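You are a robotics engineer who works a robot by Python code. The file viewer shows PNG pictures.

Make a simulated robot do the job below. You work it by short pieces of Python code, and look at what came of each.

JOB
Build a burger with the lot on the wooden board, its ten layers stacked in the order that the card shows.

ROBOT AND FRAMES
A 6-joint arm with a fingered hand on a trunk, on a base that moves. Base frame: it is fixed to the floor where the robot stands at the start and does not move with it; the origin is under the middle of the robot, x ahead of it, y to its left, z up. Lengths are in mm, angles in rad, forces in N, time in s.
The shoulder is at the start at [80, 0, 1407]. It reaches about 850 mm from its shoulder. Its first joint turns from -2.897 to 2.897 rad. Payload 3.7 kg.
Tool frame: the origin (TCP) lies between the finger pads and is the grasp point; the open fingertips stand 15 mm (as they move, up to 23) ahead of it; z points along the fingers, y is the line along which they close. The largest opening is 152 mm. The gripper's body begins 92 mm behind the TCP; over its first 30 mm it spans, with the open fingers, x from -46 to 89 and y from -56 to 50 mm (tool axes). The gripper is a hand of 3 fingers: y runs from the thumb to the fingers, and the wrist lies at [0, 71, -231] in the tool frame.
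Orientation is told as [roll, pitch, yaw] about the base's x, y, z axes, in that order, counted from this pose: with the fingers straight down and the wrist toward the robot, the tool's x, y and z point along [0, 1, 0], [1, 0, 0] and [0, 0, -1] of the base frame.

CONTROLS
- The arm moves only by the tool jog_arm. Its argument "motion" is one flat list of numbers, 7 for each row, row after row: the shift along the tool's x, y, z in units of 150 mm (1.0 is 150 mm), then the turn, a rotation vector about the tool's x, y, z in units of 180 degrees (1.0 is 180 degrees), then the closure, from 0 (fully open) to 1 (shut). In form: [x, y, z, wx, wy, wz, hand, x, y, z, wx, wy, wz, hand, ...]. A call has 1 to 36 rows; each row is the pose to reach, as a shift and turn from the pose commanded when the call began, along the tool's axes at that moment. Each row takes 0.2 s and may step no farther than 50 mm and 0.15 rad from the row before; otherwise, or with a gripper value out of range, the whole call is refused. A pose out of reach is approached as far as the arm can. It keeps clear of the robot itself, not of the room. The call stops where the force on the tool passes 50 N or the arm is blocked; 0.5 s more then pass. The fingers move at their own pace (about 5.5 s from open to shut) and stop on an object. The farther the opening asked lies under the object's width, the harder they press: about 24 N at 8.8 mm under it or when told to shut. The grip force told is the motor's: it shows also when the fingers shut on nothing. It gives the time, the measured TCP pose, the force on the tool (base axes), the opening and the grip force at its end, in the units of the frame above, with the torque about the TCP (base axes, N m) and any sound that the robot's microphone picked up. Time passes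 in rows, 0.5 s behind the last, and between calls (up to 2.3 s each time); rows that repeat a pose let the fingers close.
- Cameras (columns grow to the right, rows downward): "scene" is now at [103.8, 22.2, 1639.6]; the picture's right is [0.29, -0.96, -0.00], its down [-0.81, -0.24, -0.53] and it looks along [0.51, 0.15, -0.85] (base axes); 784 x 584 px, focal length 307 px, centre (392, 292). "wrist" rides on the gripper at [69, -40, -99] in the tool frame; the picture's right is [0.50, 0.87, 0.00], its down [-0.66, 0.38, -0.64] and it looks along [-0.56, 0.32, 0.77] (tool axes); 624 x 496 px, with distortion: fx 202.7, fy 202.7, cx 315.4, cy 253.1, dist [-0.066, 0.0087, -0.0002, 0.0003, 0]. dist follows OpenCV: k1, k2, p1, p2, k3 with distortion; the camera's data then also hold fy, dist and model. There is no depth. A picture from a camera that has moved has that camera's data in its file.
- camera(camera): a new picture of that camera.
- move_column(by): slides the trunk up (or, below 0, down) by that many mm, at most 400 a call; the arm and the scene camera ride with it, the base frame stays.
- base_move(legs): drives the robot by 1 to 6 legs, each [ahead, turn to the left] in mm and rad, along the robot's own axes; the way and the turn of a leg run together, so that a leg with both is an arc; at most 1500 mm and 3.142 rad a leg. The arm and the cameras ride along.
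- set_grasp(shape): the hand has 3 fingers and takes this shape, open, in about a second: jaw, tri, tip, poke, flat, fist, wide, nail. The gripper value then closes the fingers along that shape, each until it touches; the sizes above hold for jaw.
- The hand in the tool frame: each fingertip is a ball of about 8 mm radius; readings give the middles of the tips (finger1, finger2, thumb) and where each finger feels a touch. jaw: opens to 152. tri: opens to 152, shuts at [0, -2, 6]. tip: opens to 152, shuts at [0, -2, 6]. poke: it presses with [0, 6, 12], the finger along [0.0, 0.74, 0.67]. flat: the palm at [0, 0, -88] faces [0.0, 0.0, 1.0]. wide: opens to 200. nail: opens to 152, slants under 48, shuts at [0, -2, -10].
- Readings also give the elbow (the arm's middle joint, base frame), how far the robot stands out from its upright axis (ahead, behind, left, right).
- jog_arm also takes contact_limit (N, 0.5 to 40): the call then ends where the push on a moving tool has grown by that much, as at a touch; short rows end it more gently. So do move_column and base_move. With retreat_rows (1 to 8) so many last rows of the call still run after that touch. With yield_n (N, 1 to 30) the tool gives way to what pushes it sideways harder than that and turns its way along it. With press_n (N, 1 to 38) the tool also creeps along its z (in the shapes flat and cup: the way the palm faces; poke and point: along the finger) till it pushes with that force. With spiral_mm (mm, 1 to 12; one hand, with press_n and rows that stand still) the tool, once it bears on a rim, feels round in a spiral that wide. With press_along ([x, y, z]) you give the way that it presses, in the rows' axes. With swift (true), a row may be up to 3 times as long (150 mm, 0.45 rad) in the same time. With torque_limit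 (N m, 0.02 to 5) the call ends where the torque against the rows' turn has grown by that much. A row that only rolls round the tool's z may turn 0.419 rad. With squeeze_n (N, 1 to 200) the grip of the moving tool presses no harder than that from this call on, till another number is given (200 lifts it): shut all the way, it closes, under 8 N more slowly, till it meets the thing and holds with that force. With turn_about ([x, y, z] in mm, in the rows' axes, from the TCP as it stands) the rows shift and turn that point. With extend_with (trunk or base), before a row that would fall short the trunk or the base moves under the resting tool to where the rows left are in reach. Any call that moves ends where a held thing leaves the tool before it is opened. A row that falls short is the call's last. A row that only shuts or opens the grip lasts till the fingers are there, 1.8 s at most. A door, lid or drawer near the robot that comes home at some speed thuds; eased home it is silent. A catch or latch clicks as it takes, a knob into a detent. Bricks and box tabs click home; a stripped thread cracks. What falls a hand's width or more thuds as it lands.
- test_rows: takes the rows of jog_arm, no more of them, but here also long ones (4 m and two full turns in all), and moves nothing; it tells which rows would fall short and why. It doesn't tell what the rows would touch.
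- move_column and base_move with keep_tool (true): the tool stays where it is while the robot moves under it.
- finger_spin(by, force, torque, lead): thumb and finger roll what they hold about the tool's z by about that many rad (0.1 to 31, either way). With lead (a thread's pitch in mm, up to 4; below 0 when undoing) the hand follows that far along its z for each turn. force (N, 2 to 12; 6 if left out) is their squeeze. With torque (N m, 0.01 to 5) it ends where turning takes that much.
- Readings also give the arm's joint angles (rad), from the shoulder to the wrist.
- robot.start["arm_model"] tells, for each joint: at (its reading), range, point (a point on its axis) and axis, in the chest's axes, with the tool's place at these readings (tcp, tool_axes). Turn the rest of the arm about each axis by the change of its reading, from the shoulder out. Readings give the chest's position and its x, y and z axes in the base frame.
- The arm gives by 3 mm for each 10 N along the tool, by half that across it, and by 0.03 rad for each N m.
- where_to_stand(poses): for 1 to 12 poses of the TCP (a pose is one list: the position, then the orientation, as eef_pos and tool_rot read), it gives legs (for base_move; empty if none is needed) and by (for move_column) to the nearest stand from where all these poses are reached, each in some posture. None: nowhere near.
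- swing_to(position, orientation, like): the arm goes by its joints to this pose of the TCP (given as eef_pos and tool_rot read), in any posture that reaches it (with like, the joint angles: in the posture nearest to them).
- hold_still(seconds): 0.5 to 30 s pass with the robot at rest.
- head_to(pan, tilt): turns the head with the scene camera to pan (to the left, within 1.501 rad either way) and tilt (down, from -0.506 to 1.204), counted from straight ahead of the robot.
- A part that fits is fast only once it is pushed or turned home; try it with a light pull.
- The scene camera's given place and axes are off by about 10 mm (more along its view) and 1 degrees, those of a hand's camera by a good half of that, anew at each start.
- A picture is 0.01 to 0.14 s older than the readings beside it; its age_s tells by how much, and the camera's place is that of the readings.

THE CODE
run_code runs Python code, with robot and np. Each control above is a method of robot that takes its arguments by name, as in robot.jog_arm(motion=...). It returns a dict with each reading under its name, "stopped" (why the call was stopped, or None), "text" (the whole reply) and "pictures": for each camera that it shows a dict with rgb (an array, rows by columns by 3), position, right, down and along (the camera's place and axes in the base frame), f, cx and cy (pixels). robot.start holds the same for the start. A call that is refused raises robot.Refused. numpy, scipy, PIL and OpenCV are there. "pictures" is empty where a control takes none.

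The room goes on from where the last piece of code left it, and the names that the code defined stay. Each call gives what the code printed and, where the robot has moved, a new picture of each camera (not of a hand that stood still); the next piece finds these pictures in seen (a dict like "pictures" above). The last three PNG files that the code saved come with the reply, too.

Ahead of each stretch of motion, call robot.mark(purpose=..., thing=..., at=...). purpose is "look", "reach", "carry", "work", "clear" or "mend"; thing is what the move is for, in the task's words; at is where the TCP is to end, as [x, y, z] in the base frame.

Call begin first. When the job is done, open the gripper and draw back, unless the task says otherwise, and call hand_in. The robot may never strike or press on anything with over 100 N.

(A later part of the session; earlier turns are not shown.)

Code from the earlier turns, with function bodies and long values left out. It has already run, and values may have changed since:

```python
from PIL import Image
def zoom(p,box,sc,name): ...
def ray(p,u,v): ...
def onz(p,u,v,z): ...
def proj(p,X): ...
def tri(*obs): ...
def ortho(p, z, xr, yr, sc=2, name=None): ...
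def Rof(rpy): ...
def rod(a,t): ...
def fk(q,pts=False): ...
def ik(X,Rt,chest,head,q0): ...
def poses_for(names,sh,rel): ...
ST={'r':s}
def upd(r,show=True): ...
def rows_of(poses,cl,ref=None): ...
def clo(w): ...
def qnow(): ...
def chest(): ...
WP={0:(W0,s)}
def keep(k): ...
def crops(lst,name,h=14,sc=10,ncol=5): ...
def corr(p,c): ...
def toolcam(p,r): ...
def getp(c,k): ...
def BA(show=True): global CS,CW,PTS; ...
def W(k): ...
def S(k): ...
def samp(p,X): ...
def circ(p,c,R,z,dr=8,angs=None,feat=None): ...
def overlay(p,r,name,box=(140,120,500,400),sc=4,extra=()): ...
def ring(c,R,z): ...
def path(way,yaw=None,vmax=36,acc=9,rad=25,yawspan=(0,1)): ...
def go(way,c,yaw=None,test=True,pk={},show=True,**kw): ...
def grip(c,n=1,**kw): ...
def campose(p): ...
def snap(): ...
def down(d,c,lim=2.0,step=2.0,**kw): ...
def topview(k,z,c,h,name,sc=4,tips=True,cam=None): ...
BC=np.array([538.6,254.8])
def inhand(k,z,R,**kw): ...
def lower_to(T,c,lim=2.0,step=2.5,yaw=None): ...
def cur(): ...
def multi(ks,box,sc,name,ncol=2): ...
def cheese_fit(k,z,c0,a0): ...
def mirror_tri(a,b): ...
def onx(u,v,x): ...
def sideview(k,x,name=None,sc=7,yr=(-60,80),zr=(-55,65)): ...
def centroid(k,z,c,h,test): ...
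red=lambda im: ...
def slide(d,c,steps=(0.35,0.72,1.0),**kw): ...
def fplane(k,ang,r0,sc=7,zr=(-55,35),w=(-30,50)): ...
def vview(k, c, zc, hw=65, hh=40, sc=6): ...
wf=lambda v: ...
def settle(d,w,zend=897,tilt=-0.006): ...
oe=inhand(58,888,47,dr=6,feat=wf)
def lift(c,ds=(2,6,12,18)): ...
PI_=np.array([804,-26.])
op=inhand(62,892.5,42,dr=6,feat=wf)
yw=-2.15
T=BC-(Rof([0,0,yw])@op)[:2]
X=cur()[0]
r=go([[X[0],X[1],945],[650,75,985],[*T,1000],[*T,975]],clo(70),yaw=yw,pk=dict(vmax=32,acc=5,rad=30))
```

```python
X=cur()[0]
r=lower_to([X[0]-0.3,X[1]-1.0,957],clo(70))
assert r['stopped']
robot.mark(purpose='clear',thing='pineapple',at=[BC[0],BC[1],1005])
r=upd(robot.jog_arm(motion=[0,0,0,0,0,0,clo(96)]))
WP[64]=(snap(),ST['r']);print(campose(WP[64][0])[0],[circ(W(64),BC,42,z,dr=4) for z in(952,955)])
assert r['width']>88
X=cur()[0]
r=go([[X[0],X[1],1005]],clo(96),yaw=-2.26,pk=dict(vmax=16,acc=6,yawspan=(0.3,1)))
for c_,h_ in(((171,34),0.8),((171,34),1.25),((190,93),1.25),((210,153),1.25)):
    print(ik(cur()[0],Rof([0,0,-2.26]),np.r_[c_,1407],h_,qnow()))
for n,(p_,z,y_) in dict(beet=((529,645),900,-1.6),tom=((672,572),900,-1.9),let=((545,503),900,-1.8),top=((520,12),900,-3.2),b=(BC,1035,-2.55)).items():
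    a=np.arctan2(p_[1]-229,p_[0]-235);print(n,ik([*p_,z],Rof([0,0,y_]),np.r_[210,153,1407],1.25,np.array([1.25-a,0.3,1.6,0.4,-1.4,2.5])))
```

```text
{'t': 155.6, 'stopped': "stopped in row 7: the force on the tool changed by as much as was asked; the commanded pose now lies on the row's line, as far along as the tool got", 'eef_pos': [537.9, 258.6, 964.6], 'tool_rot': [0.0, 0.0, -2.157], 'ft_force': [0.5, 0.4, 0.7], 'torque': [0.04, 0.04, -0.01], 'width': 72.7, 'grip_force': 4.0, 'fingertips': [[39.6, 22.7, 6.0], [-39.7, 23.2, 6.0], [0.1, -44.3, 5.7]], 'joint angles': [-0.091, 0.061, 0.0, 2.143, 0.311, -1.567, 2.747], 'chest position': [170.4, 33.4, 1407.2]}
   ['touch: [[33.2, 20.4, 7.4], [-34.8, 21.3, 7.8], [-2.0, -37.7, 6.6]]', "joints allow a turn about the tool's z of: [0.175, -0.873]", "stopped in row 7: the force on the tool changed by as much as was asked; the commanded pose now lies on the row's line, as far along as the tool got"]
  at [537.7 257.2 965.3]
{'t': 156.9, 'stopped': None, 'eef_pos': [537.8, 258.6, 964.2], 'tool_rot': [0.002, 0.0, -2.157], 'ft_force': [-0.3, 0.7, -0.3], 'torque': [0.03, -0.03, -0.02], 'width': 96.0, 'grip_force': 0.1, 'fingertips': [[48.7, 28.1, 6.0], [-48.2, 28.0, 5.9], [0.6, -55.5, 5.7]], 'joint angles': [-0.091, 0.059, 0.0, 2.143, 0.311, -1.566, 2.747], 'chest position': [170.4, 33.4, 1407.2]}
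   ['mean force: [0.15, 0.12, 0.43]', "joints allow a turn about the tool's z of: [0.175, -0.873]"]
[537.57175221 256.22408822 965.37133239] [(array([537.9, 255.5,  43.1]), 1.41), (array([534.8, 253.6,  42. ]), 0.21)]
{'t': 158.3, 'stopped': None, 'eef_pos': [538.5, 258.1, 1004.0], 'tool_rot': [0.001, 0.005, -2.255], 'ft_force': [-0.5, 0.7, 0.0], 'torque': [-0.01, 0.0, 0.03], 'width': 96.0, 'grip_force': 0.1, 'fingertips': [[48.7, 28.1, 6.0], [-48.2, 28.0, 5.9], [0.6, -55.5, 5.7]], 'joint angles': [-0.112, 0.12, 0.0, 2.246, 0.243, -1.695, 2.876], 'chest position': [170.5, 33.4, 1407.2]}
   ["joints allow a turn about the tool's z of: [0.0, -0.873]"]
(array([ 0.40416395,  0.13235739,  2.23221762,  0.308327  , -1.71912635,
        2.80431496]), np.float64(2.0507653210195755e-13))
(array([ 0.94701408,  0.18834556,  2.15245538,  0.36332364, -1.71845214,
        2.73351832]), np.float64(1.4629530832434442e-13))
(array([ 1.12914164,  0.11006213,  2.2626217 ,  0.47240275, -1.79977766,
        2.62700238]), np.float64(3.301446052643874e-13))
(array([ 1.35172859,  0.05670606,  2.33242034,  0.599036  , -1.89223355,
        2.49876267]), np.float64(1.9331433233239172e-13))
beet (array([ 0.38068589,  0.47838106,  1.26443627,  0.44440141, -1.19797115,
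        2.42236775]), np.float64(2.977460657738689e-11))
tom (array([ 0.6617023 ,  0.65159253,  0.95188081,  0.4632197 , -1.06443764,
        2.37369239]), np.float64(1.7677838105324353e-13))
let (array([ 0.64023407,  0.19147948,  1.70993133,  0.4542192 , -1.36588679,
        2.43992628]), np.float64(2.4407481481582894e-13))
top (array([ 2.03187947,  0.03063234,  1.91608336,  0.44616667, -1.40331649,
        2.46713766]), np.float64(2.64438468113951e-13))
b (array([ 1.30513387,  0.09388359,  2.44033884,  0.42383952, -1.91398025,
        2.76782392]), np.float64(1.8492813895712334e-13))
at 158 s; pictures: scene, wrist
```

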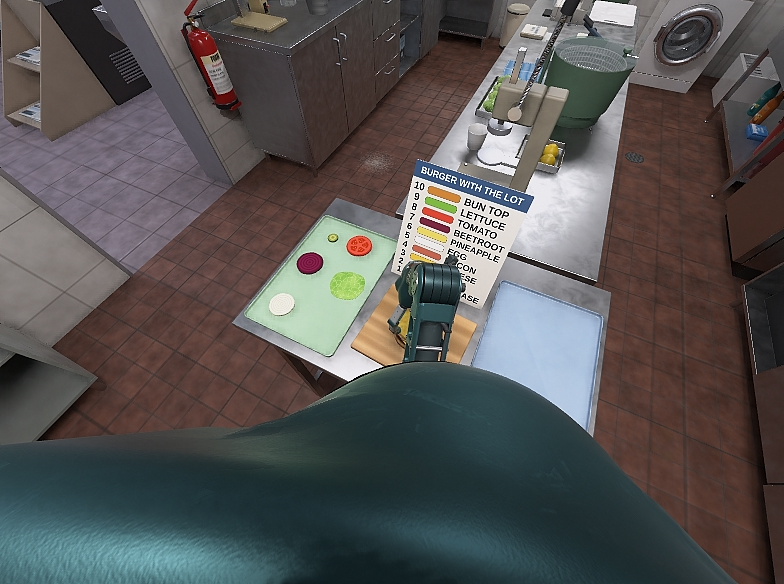

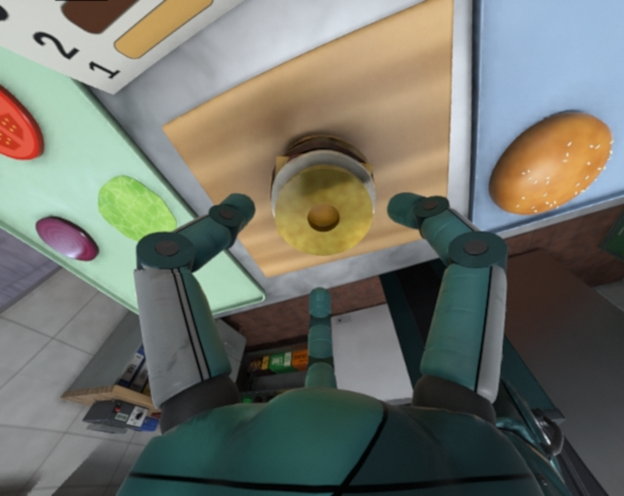

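```python
keep(65)
for z in(951,954,957):print(z,[circ(W(k),BC,42,z,dr=6,feat=wf) for k in(64,65)])
multi([64,65],(230,115,410,300),5,'a.png')
c_,h_=np.array([198,153.]),1.35;c0,h0=chest()
def eq(p_,z,y_):
    v=rod(np.array([0,0,1.]),h0-h_)[:2,:2]@(np.array(p_)-c_)+c0[:2];return [float(v[0]),float(v[1]),z,0,0,float((y_+h0-h_+np.pi)%(2*np.pi)-np.pi)]
for n,a in dict(beet=((529,645),900,-1.6),tom=((672,572),900,-1.95),top=((520,12),905,-3.2),top2=((520,12),1000,-3.2),b=(BC,1035,-2.55)).items():
    print(n,robot.where_to_stand(poses=[eq(*a)])['text'].replace('\n',' '))
print(robot.where_to_stand(poses=[[804,-26,901,0,0,-2.7]])['text'])
```

```text
951 [(array([532.3, 253.7,  43.5]), 0.35), (array([533.1, 253.8,  43.8]), 0.62)]
954 [(array([534.6, 253.7,  42.4]), 0.38), (array([534.8, 253.6,  42.9]), 0.56)]
957 [(array([537. , 253.7,  41.3]), 0.31), (array([536.5, 253.4,  42.1]), 0.47)]
beet legs: [[75.0, 0.0]] by: 0.0
tom legs: [[0.0, -1.571], [75.0, 0.0], [0.0, 1.571]] by: -200.0
top legs: [] by: 0.0
top2 legs: [] by: 0.0
b legs: [] by: 0.0
legs: [[75.0, 0.0]]
by: -100.0
at 158 s; pictures: scene, wrist, a.png
```

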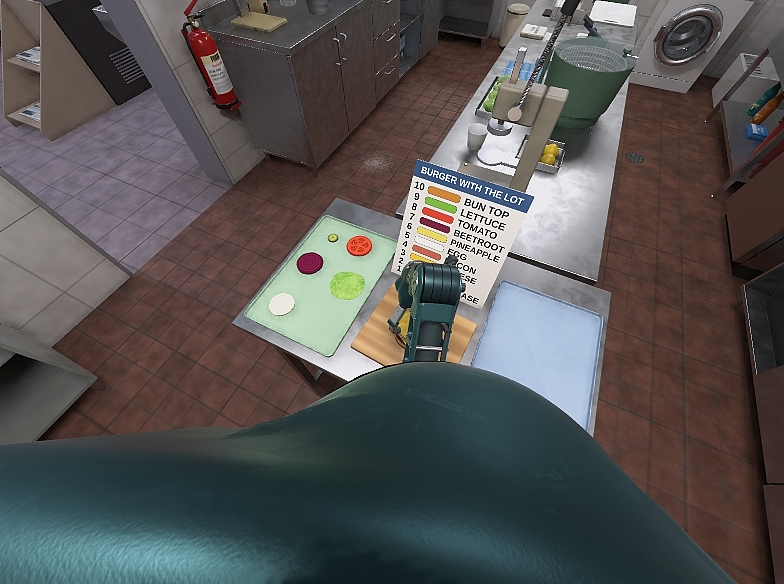

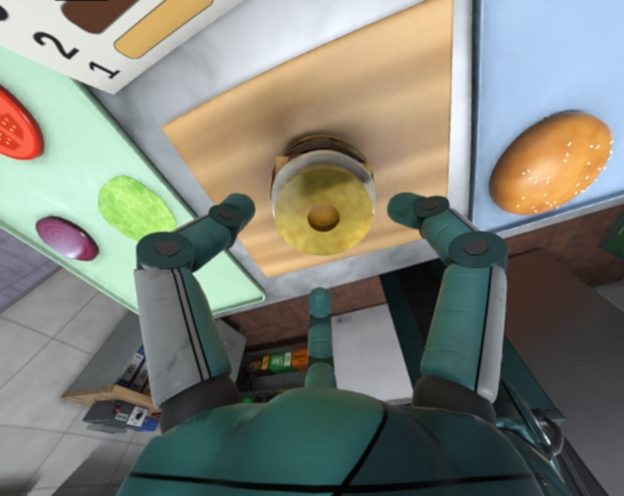

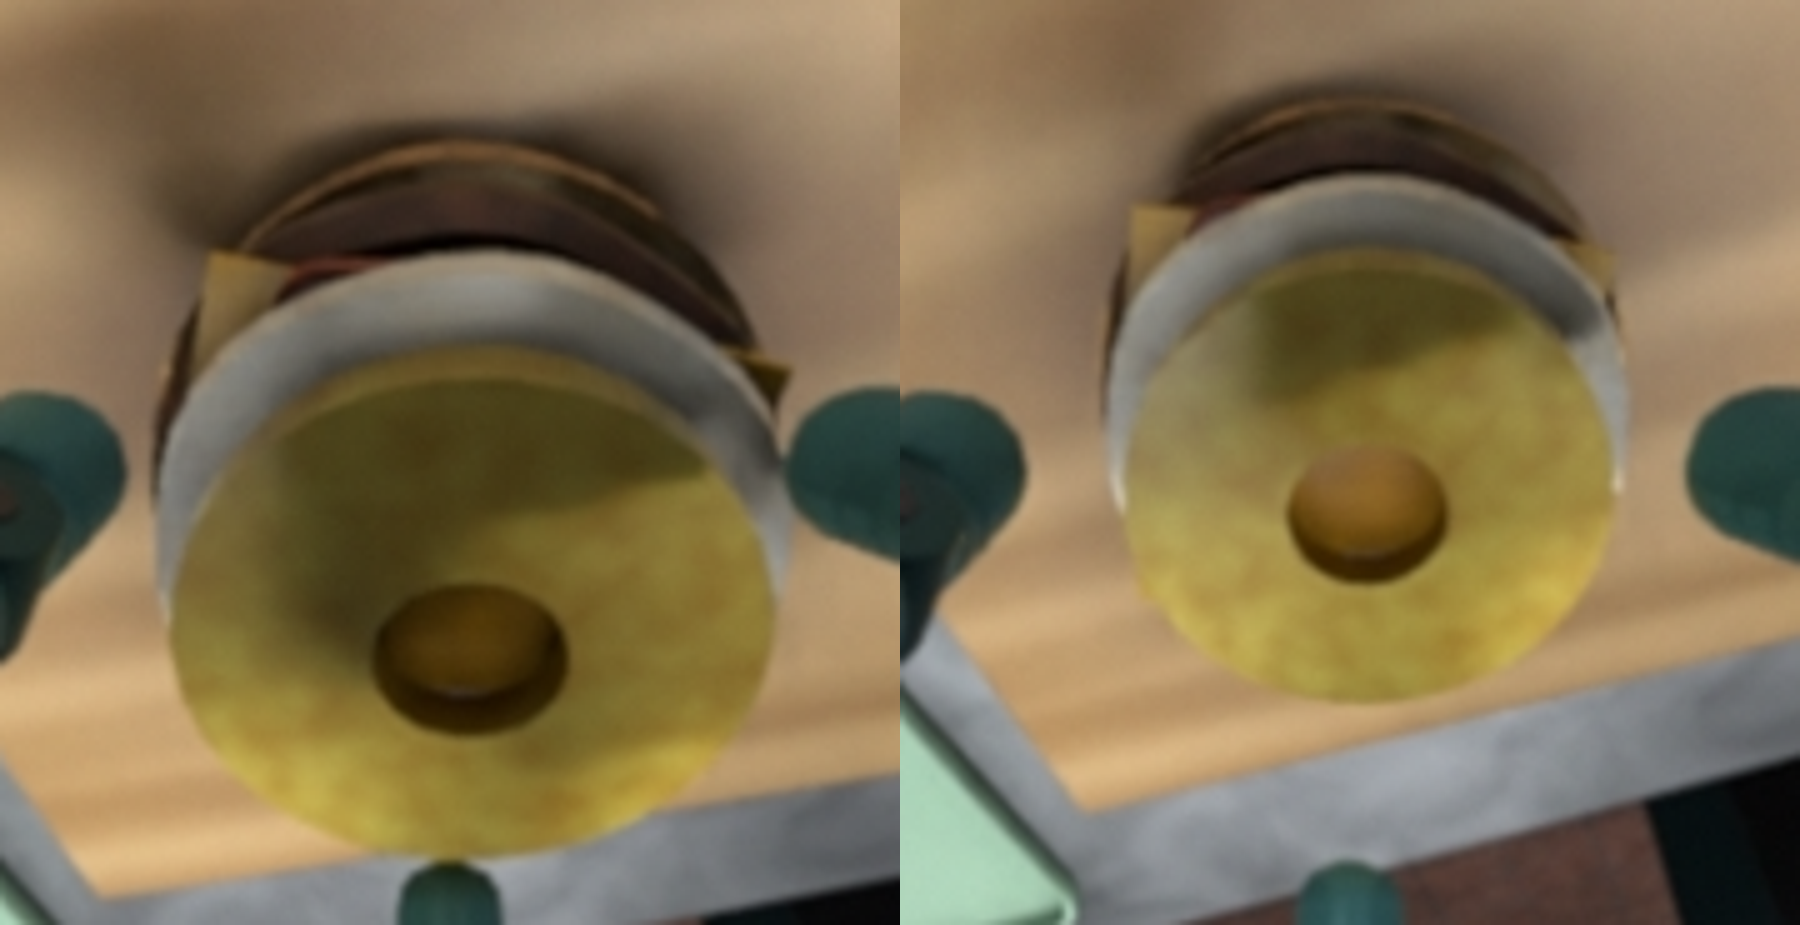

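```python
robot.mark(purpose='reach',thing='beetroot',at=[529,645,900])
r=upd(robot.base_move(legs=[[0,0.93],[124,0]],keep_tool=True));print(r['robot x, y, heading'],chest())
pur=lambda v:(v[:,0]-v[:,1])/(v.sum(1)+1)
for z in(885,888,891):
    print(z,'beet',circ(S(1),(529,645),40,z,feat=pur),circ(S(9),(529,645),40,z,feat=pur),circ(W(65),(529,645),40,z,dr=10,feat=pur))
    print(z,'tom',circ(S(1),(672,572),41,z,feat=pur),circ(S(9),(672,572),41,z,feat=pur))
Image.fromarray(np.hstack([vview(65,np.array([529,645]),885),vview(63,np.array([529,645]),885)])).save('a.png')
```

```text
{'t': 168.9, 'stopped': None, 'eef_pos': [539.0, 260.5, 1002.2], 'tool_rot': [-0.001, 0.005, -2.254], 'ft_force': [-0.7, 1.1, -0.2], 'torque': [0.0, 0.01, -0.04], 'width': 96.0, 'grip_force': 0.0, 'fingertips': [[48.7, 28.1, 6.0], [-48.2, 28.0, 5.9], [0.6, -55.5, 5.7]], 'joint angles': [1.431, 0.094, 0.0, 2.279, 0.607, -1.88, 2.484], 'chest position': [201.8, 155.6, 1406.9]}
[202.6, 158.0, 1.323] (array([ 201.8,  155.6, 1406.9]), np.float64(1.3244109560513682))
885 beet (array([524.1, 640. ,  38.9]), 0.74) (array([524.4, 639.9,  38.9]), 0.48) (array([524.4, 639.3,  40.8]), 1.23)
885 tom (array([669.3, 571.1,  40.1]), 0.72) (array([669.5, 571.2,  39.9]), 0.52)
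888 beet (array([522.5, 637.6,  38.6]), 0.66) (array([523.2, 637.7,  38.7]), 0.46) (array([524.6, 635.4,  40.7]), 1.07)
888 tom (array([667. , 568.9,  39.9]), 0.7) (array([667.8, 569.2,  39.7]), 0.51)
891 beet (array([526.8, 642.8,  32.2]), 0.96) (array([523.2, 636.3,  38.3]), 0.47) (array([525.6, 632.9,  38.6]), 0.59)
891 tom (array([664.7, 566.7,  39.8]), 0.62) (array([666.1, 567.2,  39.5]), 0.5)
at 169 s; pictures: scene, wrist, a.png
```

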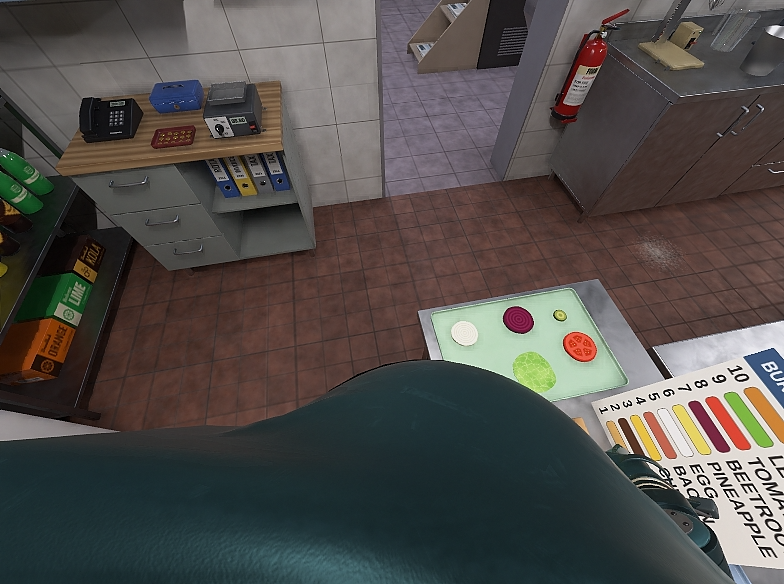

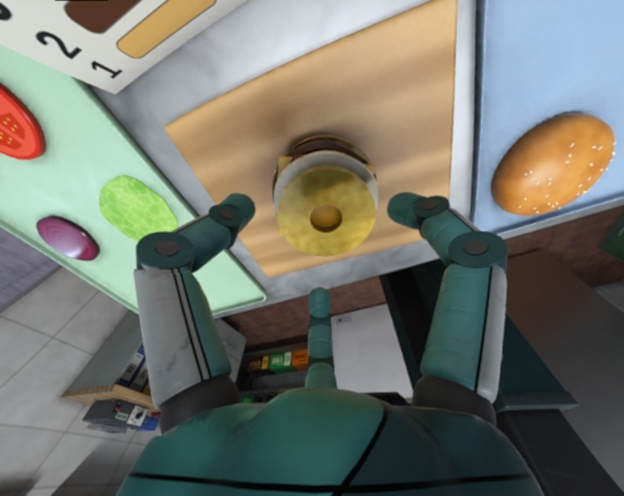

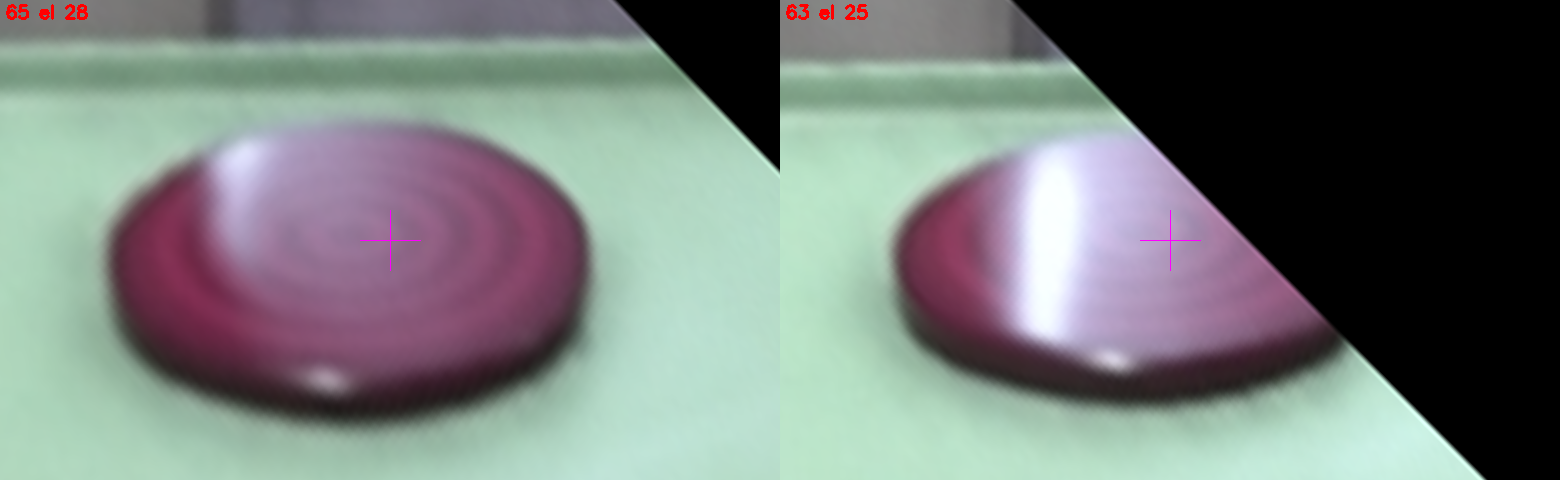

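```python
keep(66)
print(circ(S(66),(524,638),39,888,feat=pur),circ(S(66),(668,569),40,888,feat=pur),circ(W(66),BC,42,956,dr=6,feat=wf))
BT=np.array([523.5,637.])
robot.mark(purpose='reach',thing='beetroot',at=[*BT,900])
r=upd(robot.set_grasp(shape='jaw'),False)
X=cur()[0]
r=go([[533,400,1002],[*BT,955],[*BT,914]],clo(94),yaw=-1.69,pk=dict(vmax=38,acc=8,rad=35,yawspan=(0.1,1)),squeeze_n=3.5)
WP[67]=(snap(),ST['r']);Xc=campose(WP[67][0])[0];cb=circ(W(67),BT,39,887.5,dr=9,feat=pur);print(Xc,cb)
topview(67,887.5,BT,100,'a.png');
```

```text
(array([524.6, 638.8,  39.2]), 0.53) (array([669.2, 570.1,  40.2]), 0.59) (array([537.7, 254.2,  42.1]), 0.7)
{'t': 173.3, 'stopped': None, 'eef_pos': [521.0, 637.3, 914.4], 'tool_rot': [-0.001, 0.003, -1.689], 'ft_force': [-0.5, -0.4, -0.2], 'torque': [-0.01, 0.01, 0.02], 'width': 94.2, 'grip_force': 0.0, 'fingertips': [[47.6, 27.7, 5.3], [-48.2, 26.8, 5.6], [0.2, -54.2, 7.8]], 'joint angles': [0.473, 0.454, 0.0, 1.363, 0.396, -1.234, 2.524], 'chest position': [201.4, 156.4, 1406.8]}
   ["joints allow a turn about the tool's z of: [0.349, -1.571]"]
[520.74843674 635.64170488 915.16993448] (array([524. , 637.7,  39. ]), 0.49)
at 173 s; pictures: scene, wrist, a.png
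```

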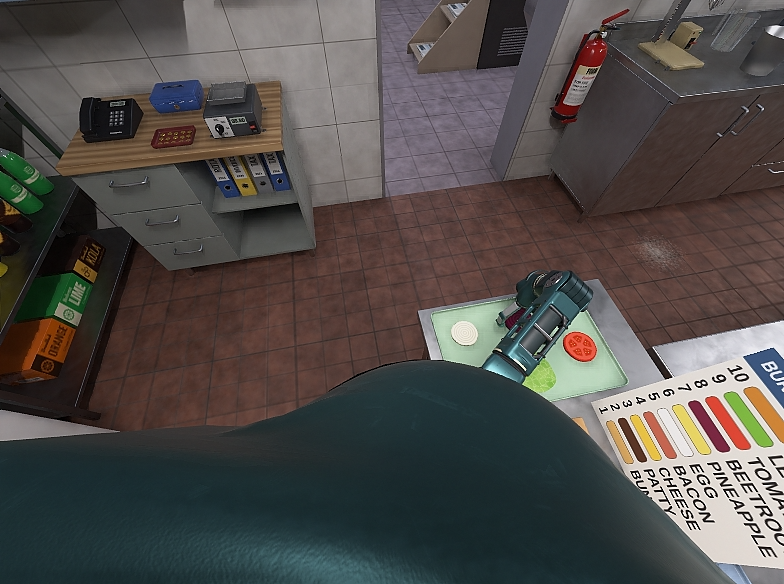

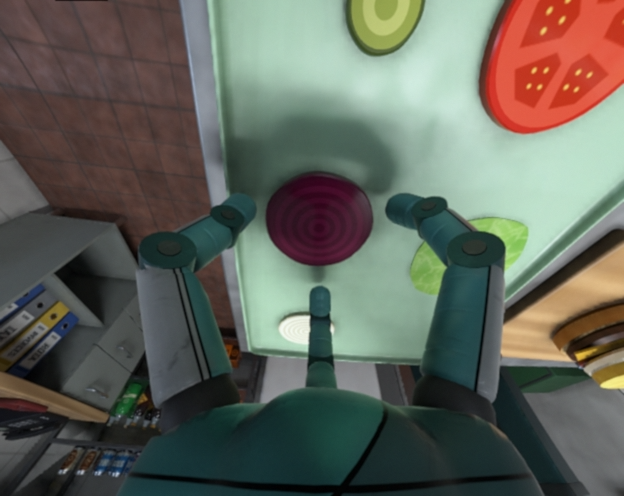

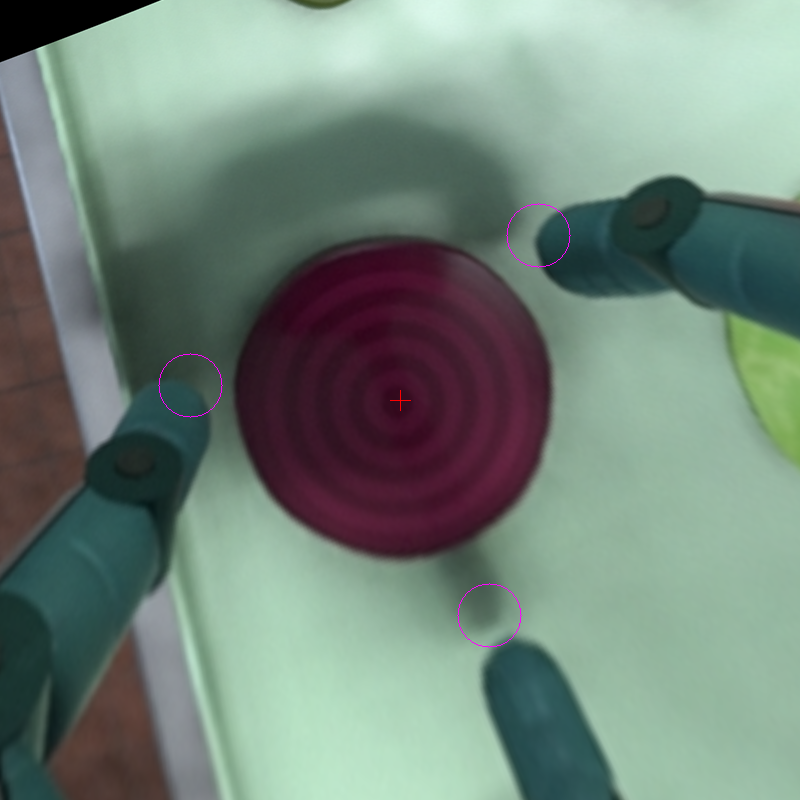

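```python
settle([3.2,1.8],87)
m=[]
for w in(83,79,75,62,62): m+=[0,0,0,0,0,0,clo(w)]
r=upd(robot.jog_arm(motion=m,press_n=2.5,squeeze_n=3.5));print(cur()[0])
WP[68]=(snap(),ST['r'])
ob=inhand(68,887.5,39,dr=6,feat=pur);print(ob)
BC2=np.array([538.3,254.5])
yw=-2.5;T=BC2-(Rof([0,0,yw])@ob)[:2]
robot.mark(purpose='carry',thing='beetroot',at=[T[0],T[1],976])
r=lift(clo(62))
WP[69]=(snap(),ST['r']);multi([68,69],(190,105,450,330),3,'a.png')
```

```text
{'t': 175.3, 'stopped': "stopped in row 7: the force on the tool changed by as much as was asked; the commanded pose now lies on the row's line, as far along as the tool got", 'eef_pos': [525.6, 640.7, 898.8], 'tool_rot': [-0.001, -0.005, -1.692], 'ft_force': [-0.3, -0.6, 0.3], 'torque': [0.02, 0.01, 0.0], 'width': 87.4, 'grip_force': 0.1, 'fingertips': [[43.2, 25.8, 7.0], [-45.5, 26.1, 5.4], [0.3, -52.4, 7.4]], 'joint angles': [0.475, 0.468, 0.0, 1.285, 0.401, -1.182, 2.496], 'chest position': [201.4, 156.5, 1406.8]}
   ["joints allow a turn about the tool's z of: [0.349, -1.396]", "stopped in row 7: the force on the tool changed by as much as was asked; the commanded pose now lies on the row's line, as far along as the tool got"]
  at [525.9 639.4 899.9]
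{'t': 176.8, 'stopped': None, 'eef_pos': [525.1, 640.4, 898.6], 'tool_rot': [0.002, -0.004, -1.692], 'ft_force': [-0.4, -0.6, 2.8], 'torque': [-0.08, -0.01, -0.02], 'width': 75.0, 'grip_force': 4.4, 'fingertips': [[38.4, 22.1, 6.4], [-39.8, 22.4, 6.1], [0.5, -46.6, 5.8]], 'joint angles': [0.473, 0.468, 0.0, 1.285, 0.398, -1.18, 2.498], 'chest position': [200.9, 155.9, 1406.8]}
   ['mean force: [-0.54, -0.33, 2.83]', 'touch: [[34.9, 20.3, 11.0], [-36.2, 19.6, 10.1], [-0.5, -40.1, 8.3]]', "joints allow a turn about the tool's z of: [0.349, -1.396]"]
[525.00547143 639.18781495 899.53755683]
circle [524.5 638.7  38.6] 0.5 tcp [524.9 638.4 900.2]
[-0.47767388 -0.26492251 -0.00230389]
{'t': 178.0, 'stopped': 'stopped in row 4: the held thing left the tool; the commanded pose is now the measured one', 'eef_pos': [525.3, 638.4, 914.8], 'tool_rot': [-0.001, -0.003, -1.691], 'ft_force': [1.0, 0.7, -0.8], 'torque': [0.02, -0.03, -0.01], 'width': 62.6, 'grip_force': 0.1, 'fingertips': [[31.5, 18.7, 5.9], [-33.2, 19.6, 6.4], [-0.4, -40.7, 5.8]], 'joint angles': [0.475, 0.468, 0.0, 1.344, 0.393, -1.236, 2.52], 'chest position': [201.3, 156.4, 1406.8]}
   ["joints allow a turn about the tool's z of: [0.349, -1.571]", 'stopped in row 4: the held thing left the tool; the commanded pose is now the measured one']
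at 178 s; pictures: scene, wrist, a.png
```

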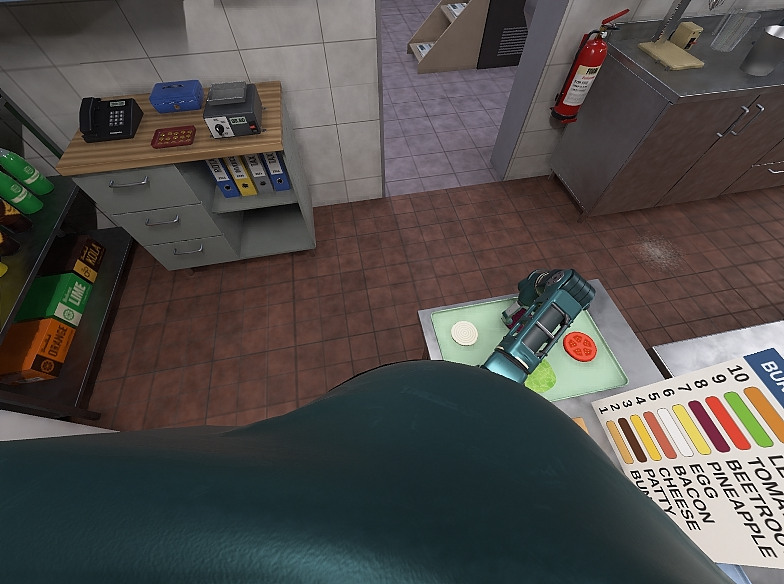

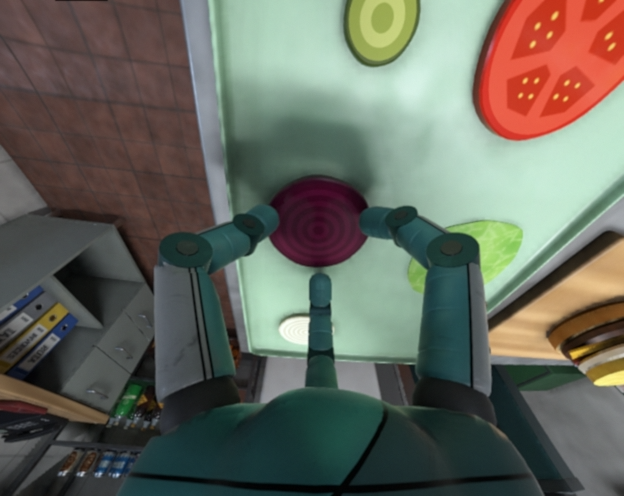

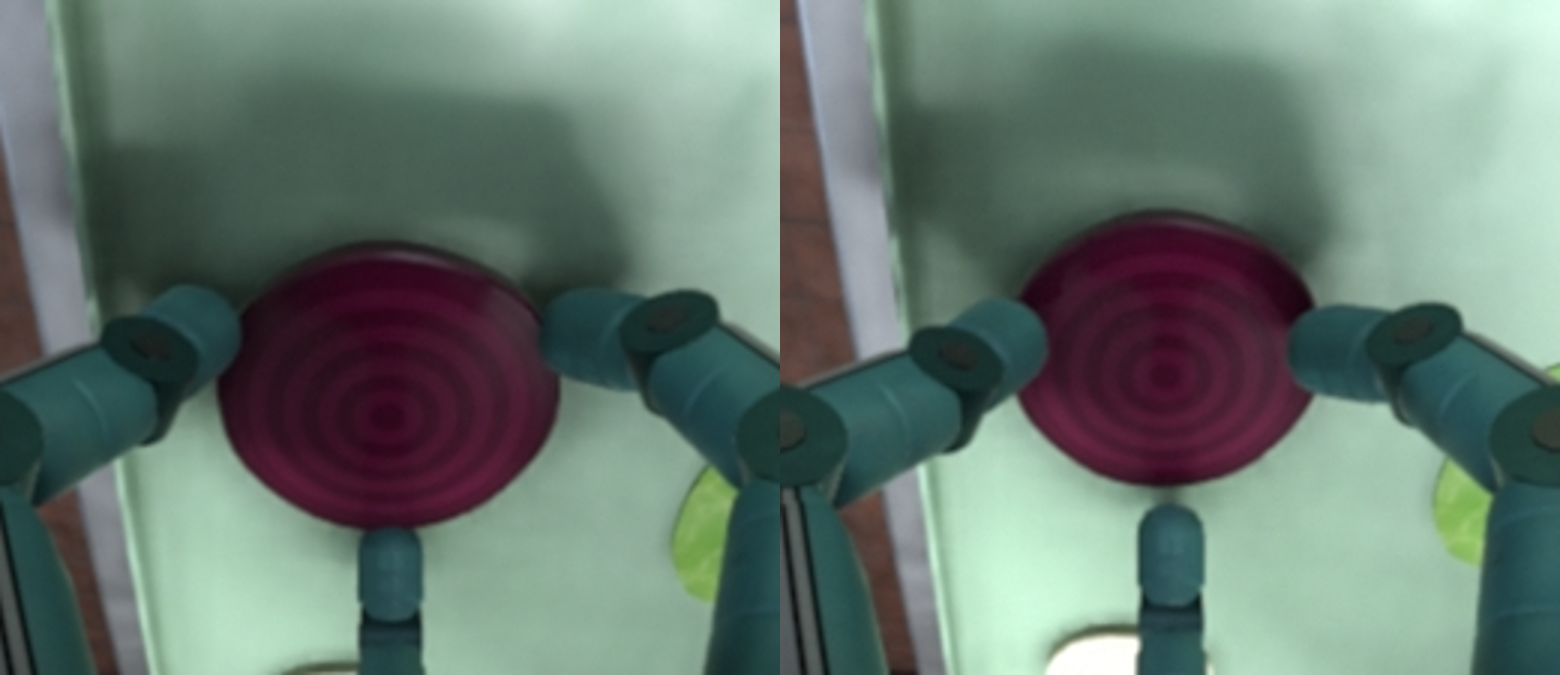

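```python
keep(70);Xc=campose(WP[70][0])[0];cb=circ(W(70),BT,39,887.5,dr=6,feat=pur);print(Xc,cb)
robot.mark(purpose='mend',thing='beetroot',at=[524.5,638.5,900])
X,R=cur();d=cb[0][:2]-Xc[:2];Rt=Rof([0,-0.010,-1.691])
P=[(np.r_[X[:2]+d,z],Rt) for z in(913.5,911.5,908.5,905.5,903,901.5,900.3,899.2,898,897)]
r=upd(robot.jog_arm(motion=rows_of(P,clo(86)),contact_limit=1.8));print(cur()[0])
r=upd(robot.jog_arm(motion=[0,0,0,0,0,0,clo(62)]*6,squeeze_n=3));print(cur()[0])
WP[71]=(snap(),ST['r'])
```

```text
[526.08871614 637.62267461 915.63064748] (array([526.8, 639.3,  38.5]), 0.48)
{'t': 180.5, 'stopped': "stopped in row 10: the force on the tool changed by as much as was asked; the commanded pose now lies on the row's line, as far along as the tool got", 'eef_pos': [526.3, 642.4, 900.3], 'tool_rot': [0.002, -0.013, -1.691], 'ft_force': [0.1, 0.2, 0.2], 'torque': [-0.01, 0.03, 0.02], 'width': 85.8, 'grip_force': 0.1, 'fingertips': [[43.6, 25.4, 5.6], [-44.2, 26.0, 5.9], [0.3, -51.0, 5.6]], 'joint angles': [0.471, 0.476, 0.0, 1.271, 0.394, -1.182, 2.499], 'chest position': [201.3, 156.3, 1406.8]}
   ["joints allow a turn about the tool's z of: [0.349, -1.396]", "stopped in row 10: the force on the tool changed by as much as was asked; the commanded pose now lies on the row's line, as far along as the tool got"]
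[525.79476635 640.46097325 900.40841398]
{'t': 182.0, 'stopped': None, 'eef_pos': [526.2, 642.3, 900.3], 'tool_rot': [0.002, -0.013, -1.691], 'ft_force': [-0.2, 0.4, 1.1], 'torque': [-0.01, 0.0, -0.02], 'width': 75.2, 'grip_force': 2.6, 'fingertips': [[38.6, 23.2, 5.6], [-39.1, 23.1, 6.3], [0.2, -46.1, 6.1]], 'joint angles': [0.469, 0.476, 0.0, 1.271, 0.393, -1.182, 2.501], 'chest position': [201.2, 156.3, 1406.8]}
   ['mean force: [0.12, -0.09, 0.88]', 'touch: [[33.7, 19.0, 9.0], [-34.2, 19.7, 8.7], [-0.7, -39.9, 8.0]]', "joints allow a turn about the tool's z of: [0.349, -1.396]"]
[525.72404241 640.36742939 900.40424601]
at 182 s; pictures: scene, wrist
```

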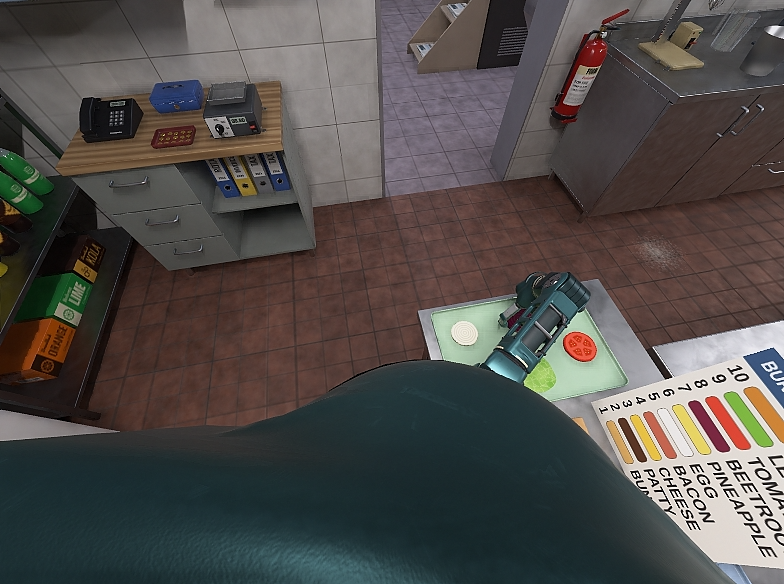

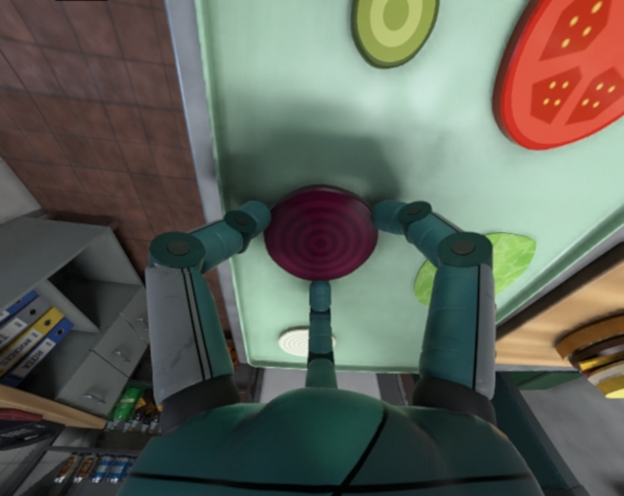

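```python
m=[]
for d in(0.5,1,1.5,2): m+=[0,0,-d/150,0,0,0,clo(62)]
r=upd(robot.jog_arm(motion=m));print(cur()[0])
WP[72]=(snap(),ST['r']);multi([71,72],(220,155,420,320),4,'a.png')
```

```text
{'t': 182.9, 'stopped': None, 'eef_pos': [526.0, 641.1, 901.7], 'tool_rot': [0.002, -0.013, -1.691], 'ft_force': [-0.5, -0.2, 0.2], 'torque': [-0.04, 0.0, 0.05], 'width': 74.7, 'grip_force': 2.6, 'fingertips': [[38.8, 21.8, 5.8], [-39.1, 23.1, 6.3], [0.2, -46.1, 6.1]], 'joint angles': [0.469, 0.478, 0.0, 1.278, 0.393, -1.187, 2.503], 'chest position': [201.3, 156.3, 1406.8]}
   ['touch: [[34.4, 18.9, 11.1], [-34.2, 19.7, 8.9], [0.2, -38.2, 7.9]]', "joints allow a turn about the tool's z of: [0.349, -1.396]"]
[526.37998026 640.69610639 901.99794249]
at 183 s; pictures: scene, wrist, a.png
```

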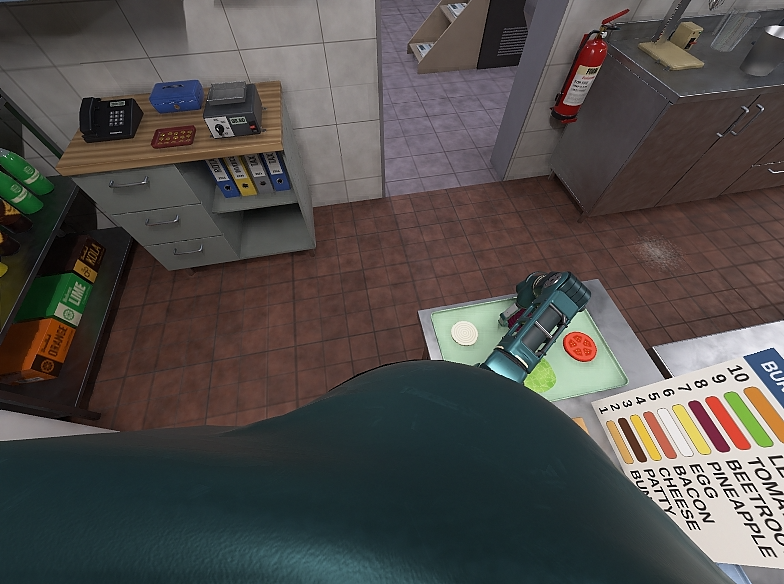

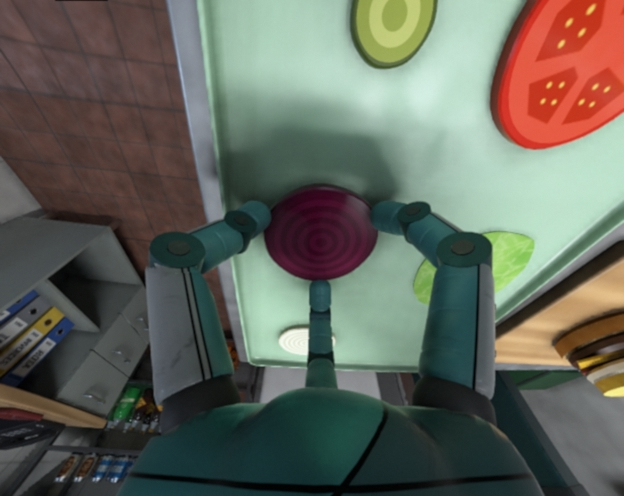

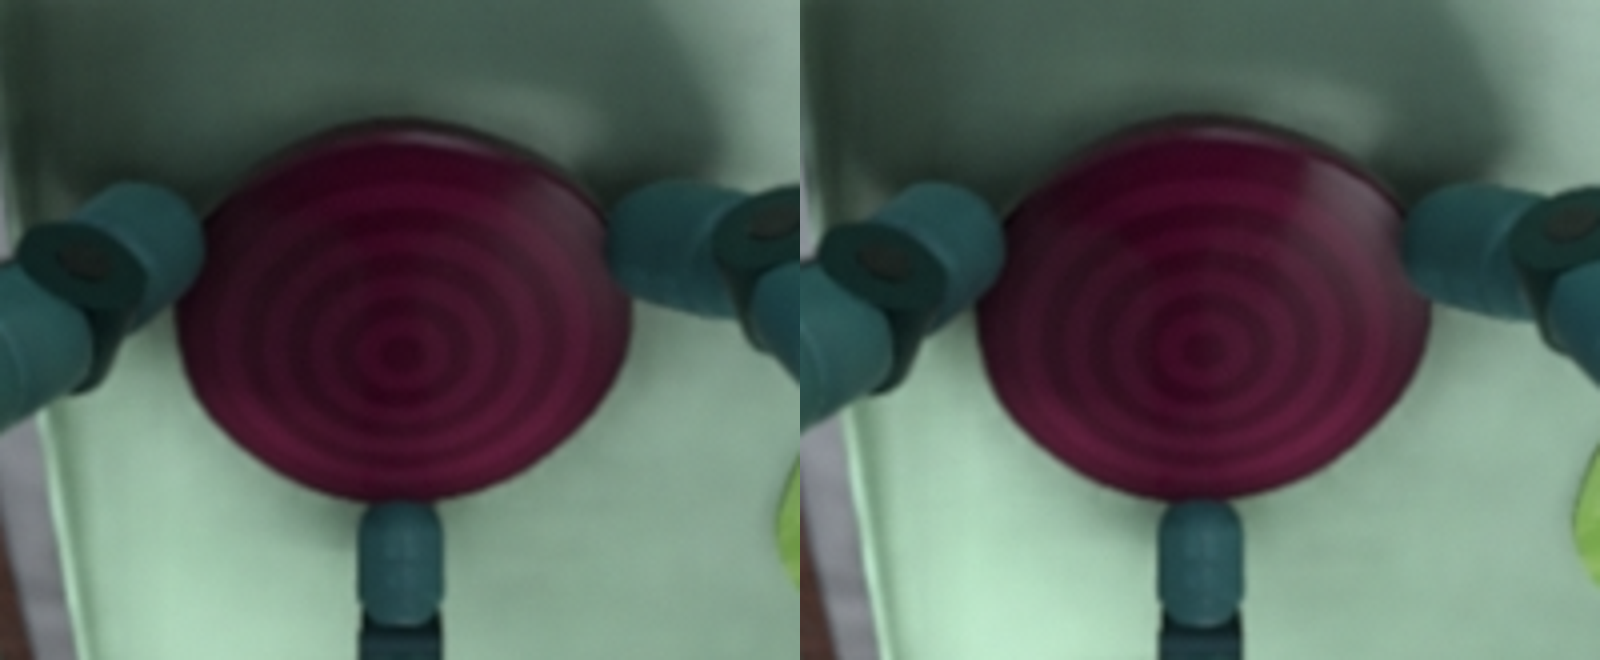

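```python
w_=np.array([0.002,-0.009,0])/np.pi
m=[0,0,1.5/150,*w_,clo(62)]+[0,0,2.2/150,*w_,clo(62)]*4
r=upd(robot.jog_arm(motion=[float(v) for v in m],press_n=7));print(cur()[0])
r=upd(robot.jog_arm(motion=[0,0,0,0,0,0,clo(55)]*4,press_n=7,squeeze_n=8));print(cur()[0])
WP[73]=(snap(),ST['r'])
```

```text
{'t': 184.1, 'stopped': None, 'eef_pos': [526.3, 641.3, 901.5], 'tool_rot': [-0.002, -0.01, -1.691], 'ft_force': [0.2, 1.5, 6.9], 'torque': [-0.04, 0.02, -0.03], 'width': 71.6, 'grip_force': 2.7, 'fingertips': [[38.4, 21.9, 6.4], [-37.3, 21.8, 6.0], [0.4, -43.1, 6.0]], 'joint angles': [0.473, 0.482, 0.0, 1.267, 0.4, -1.183, 2.499], 'chest position': [201.6, 153.8, 1406.1]}
   ['mean force: [-0.15, 0.19, 7.88]', 'touch: [[33.4, 19.8, 9.7], [-34.4, 20.1, 9.0], [-0.1, -39.6, 9.9]]', "joints allow a turn about the tool's z of: [0.349, -1.396]"]
[526.52379065 640.49437943 902.19988031]
{'t': 185.4, 'stopped': None, 'eef_pos': [526.2, 641.2, 901.5], 'tool_rot': [-0.002, -0.009, -1.691], 'ft_force': [-0.6, -0.4, 6.5], 'torque': [0.01, 0.01, 0.0], 'width': 71.8, 'grip_force': 5.1, 'fingertips': [[38.4, 21.9, 6.4], [-37.3, 21.8, 6.0], [0.4, -43.1, 6.0]], 'joint angles': [0.473, 0.482, 0.0, 1.267, 0.4, -1.183, 2.499], 'chest position': [201.6, 153.8, 1406.1]}
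   ['mean force: [-0.16, 0.25, 7.55]', 'touch: [[33.7, 18.8, 10.1], [-33.9, 19.7, 9.7], [0.6, -38.9, 9.6]]', "joints allow a turn about the tool's z of: [0.349, -1.396]"]
[526.47638643 640.41034056 902.20022989]
at 185 s; pictures: scene, wrist
```

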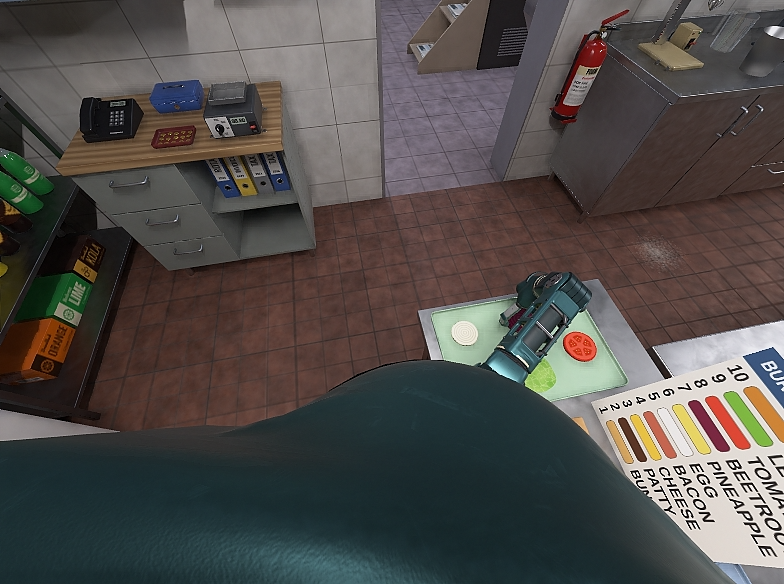

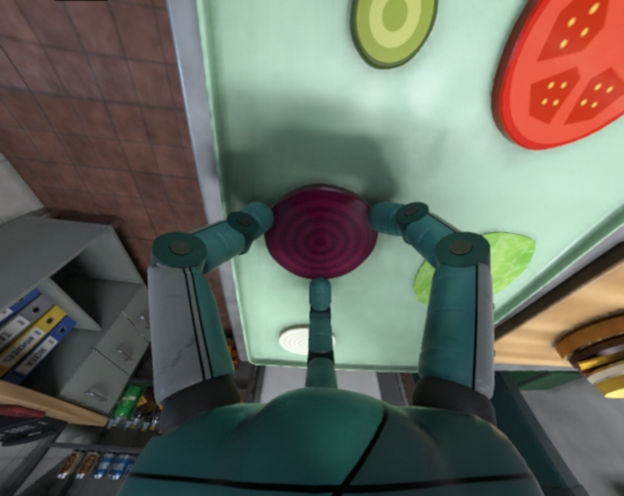

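```python
m=[]
for d in(1.5,3,4,4.8,5.5,5.5,5.5): m+=[0,0,-d/150,0,0,0,clo(48)]
r=upd(robot.jog_arm(motion=m,squeeze_n=6));print(cur()[0])
WP[74]=(snap(),ST['r']);multi([73,74],(220,155,420,320),4,'a.png')
```

```text
{'t': 187.0, 'stopped': None, 'eef_pos': [527.6, 640.9, 905.4], 'tool_rot': [-0.004, -0.012, -1.691], 'ft_force': [-0.1, -1.1, 4.9], 'torque': [-0.01, 0.04, 0.01], 'width': 64.1, 'grip_force': 6.0, 'fingertips': [[34.1, 19.6, 5.5], [-35.5, 19.9, 5.8], [0.1, -37.2, 5.6]], 'joint angles': [0.475, 0.483, 0.0, 1.278, 0.398, -1.201, 2.505], 'chest position': [201.8, 153.9, 1406.1]}
   ['mean force: [-0.43, -0.92, 4.63]', 'touch: [[35.6, 16.9, 13.9], [-34.7, 19.7, 14.0], [1.4, -39.5, 13.1]]', "joints allow a turn about the tool's z of: [0.349, -1.396]"]
[527.80090088 640.09662516 906.26604717]
at 187 s; pictures: scene, wrist, a.png
```

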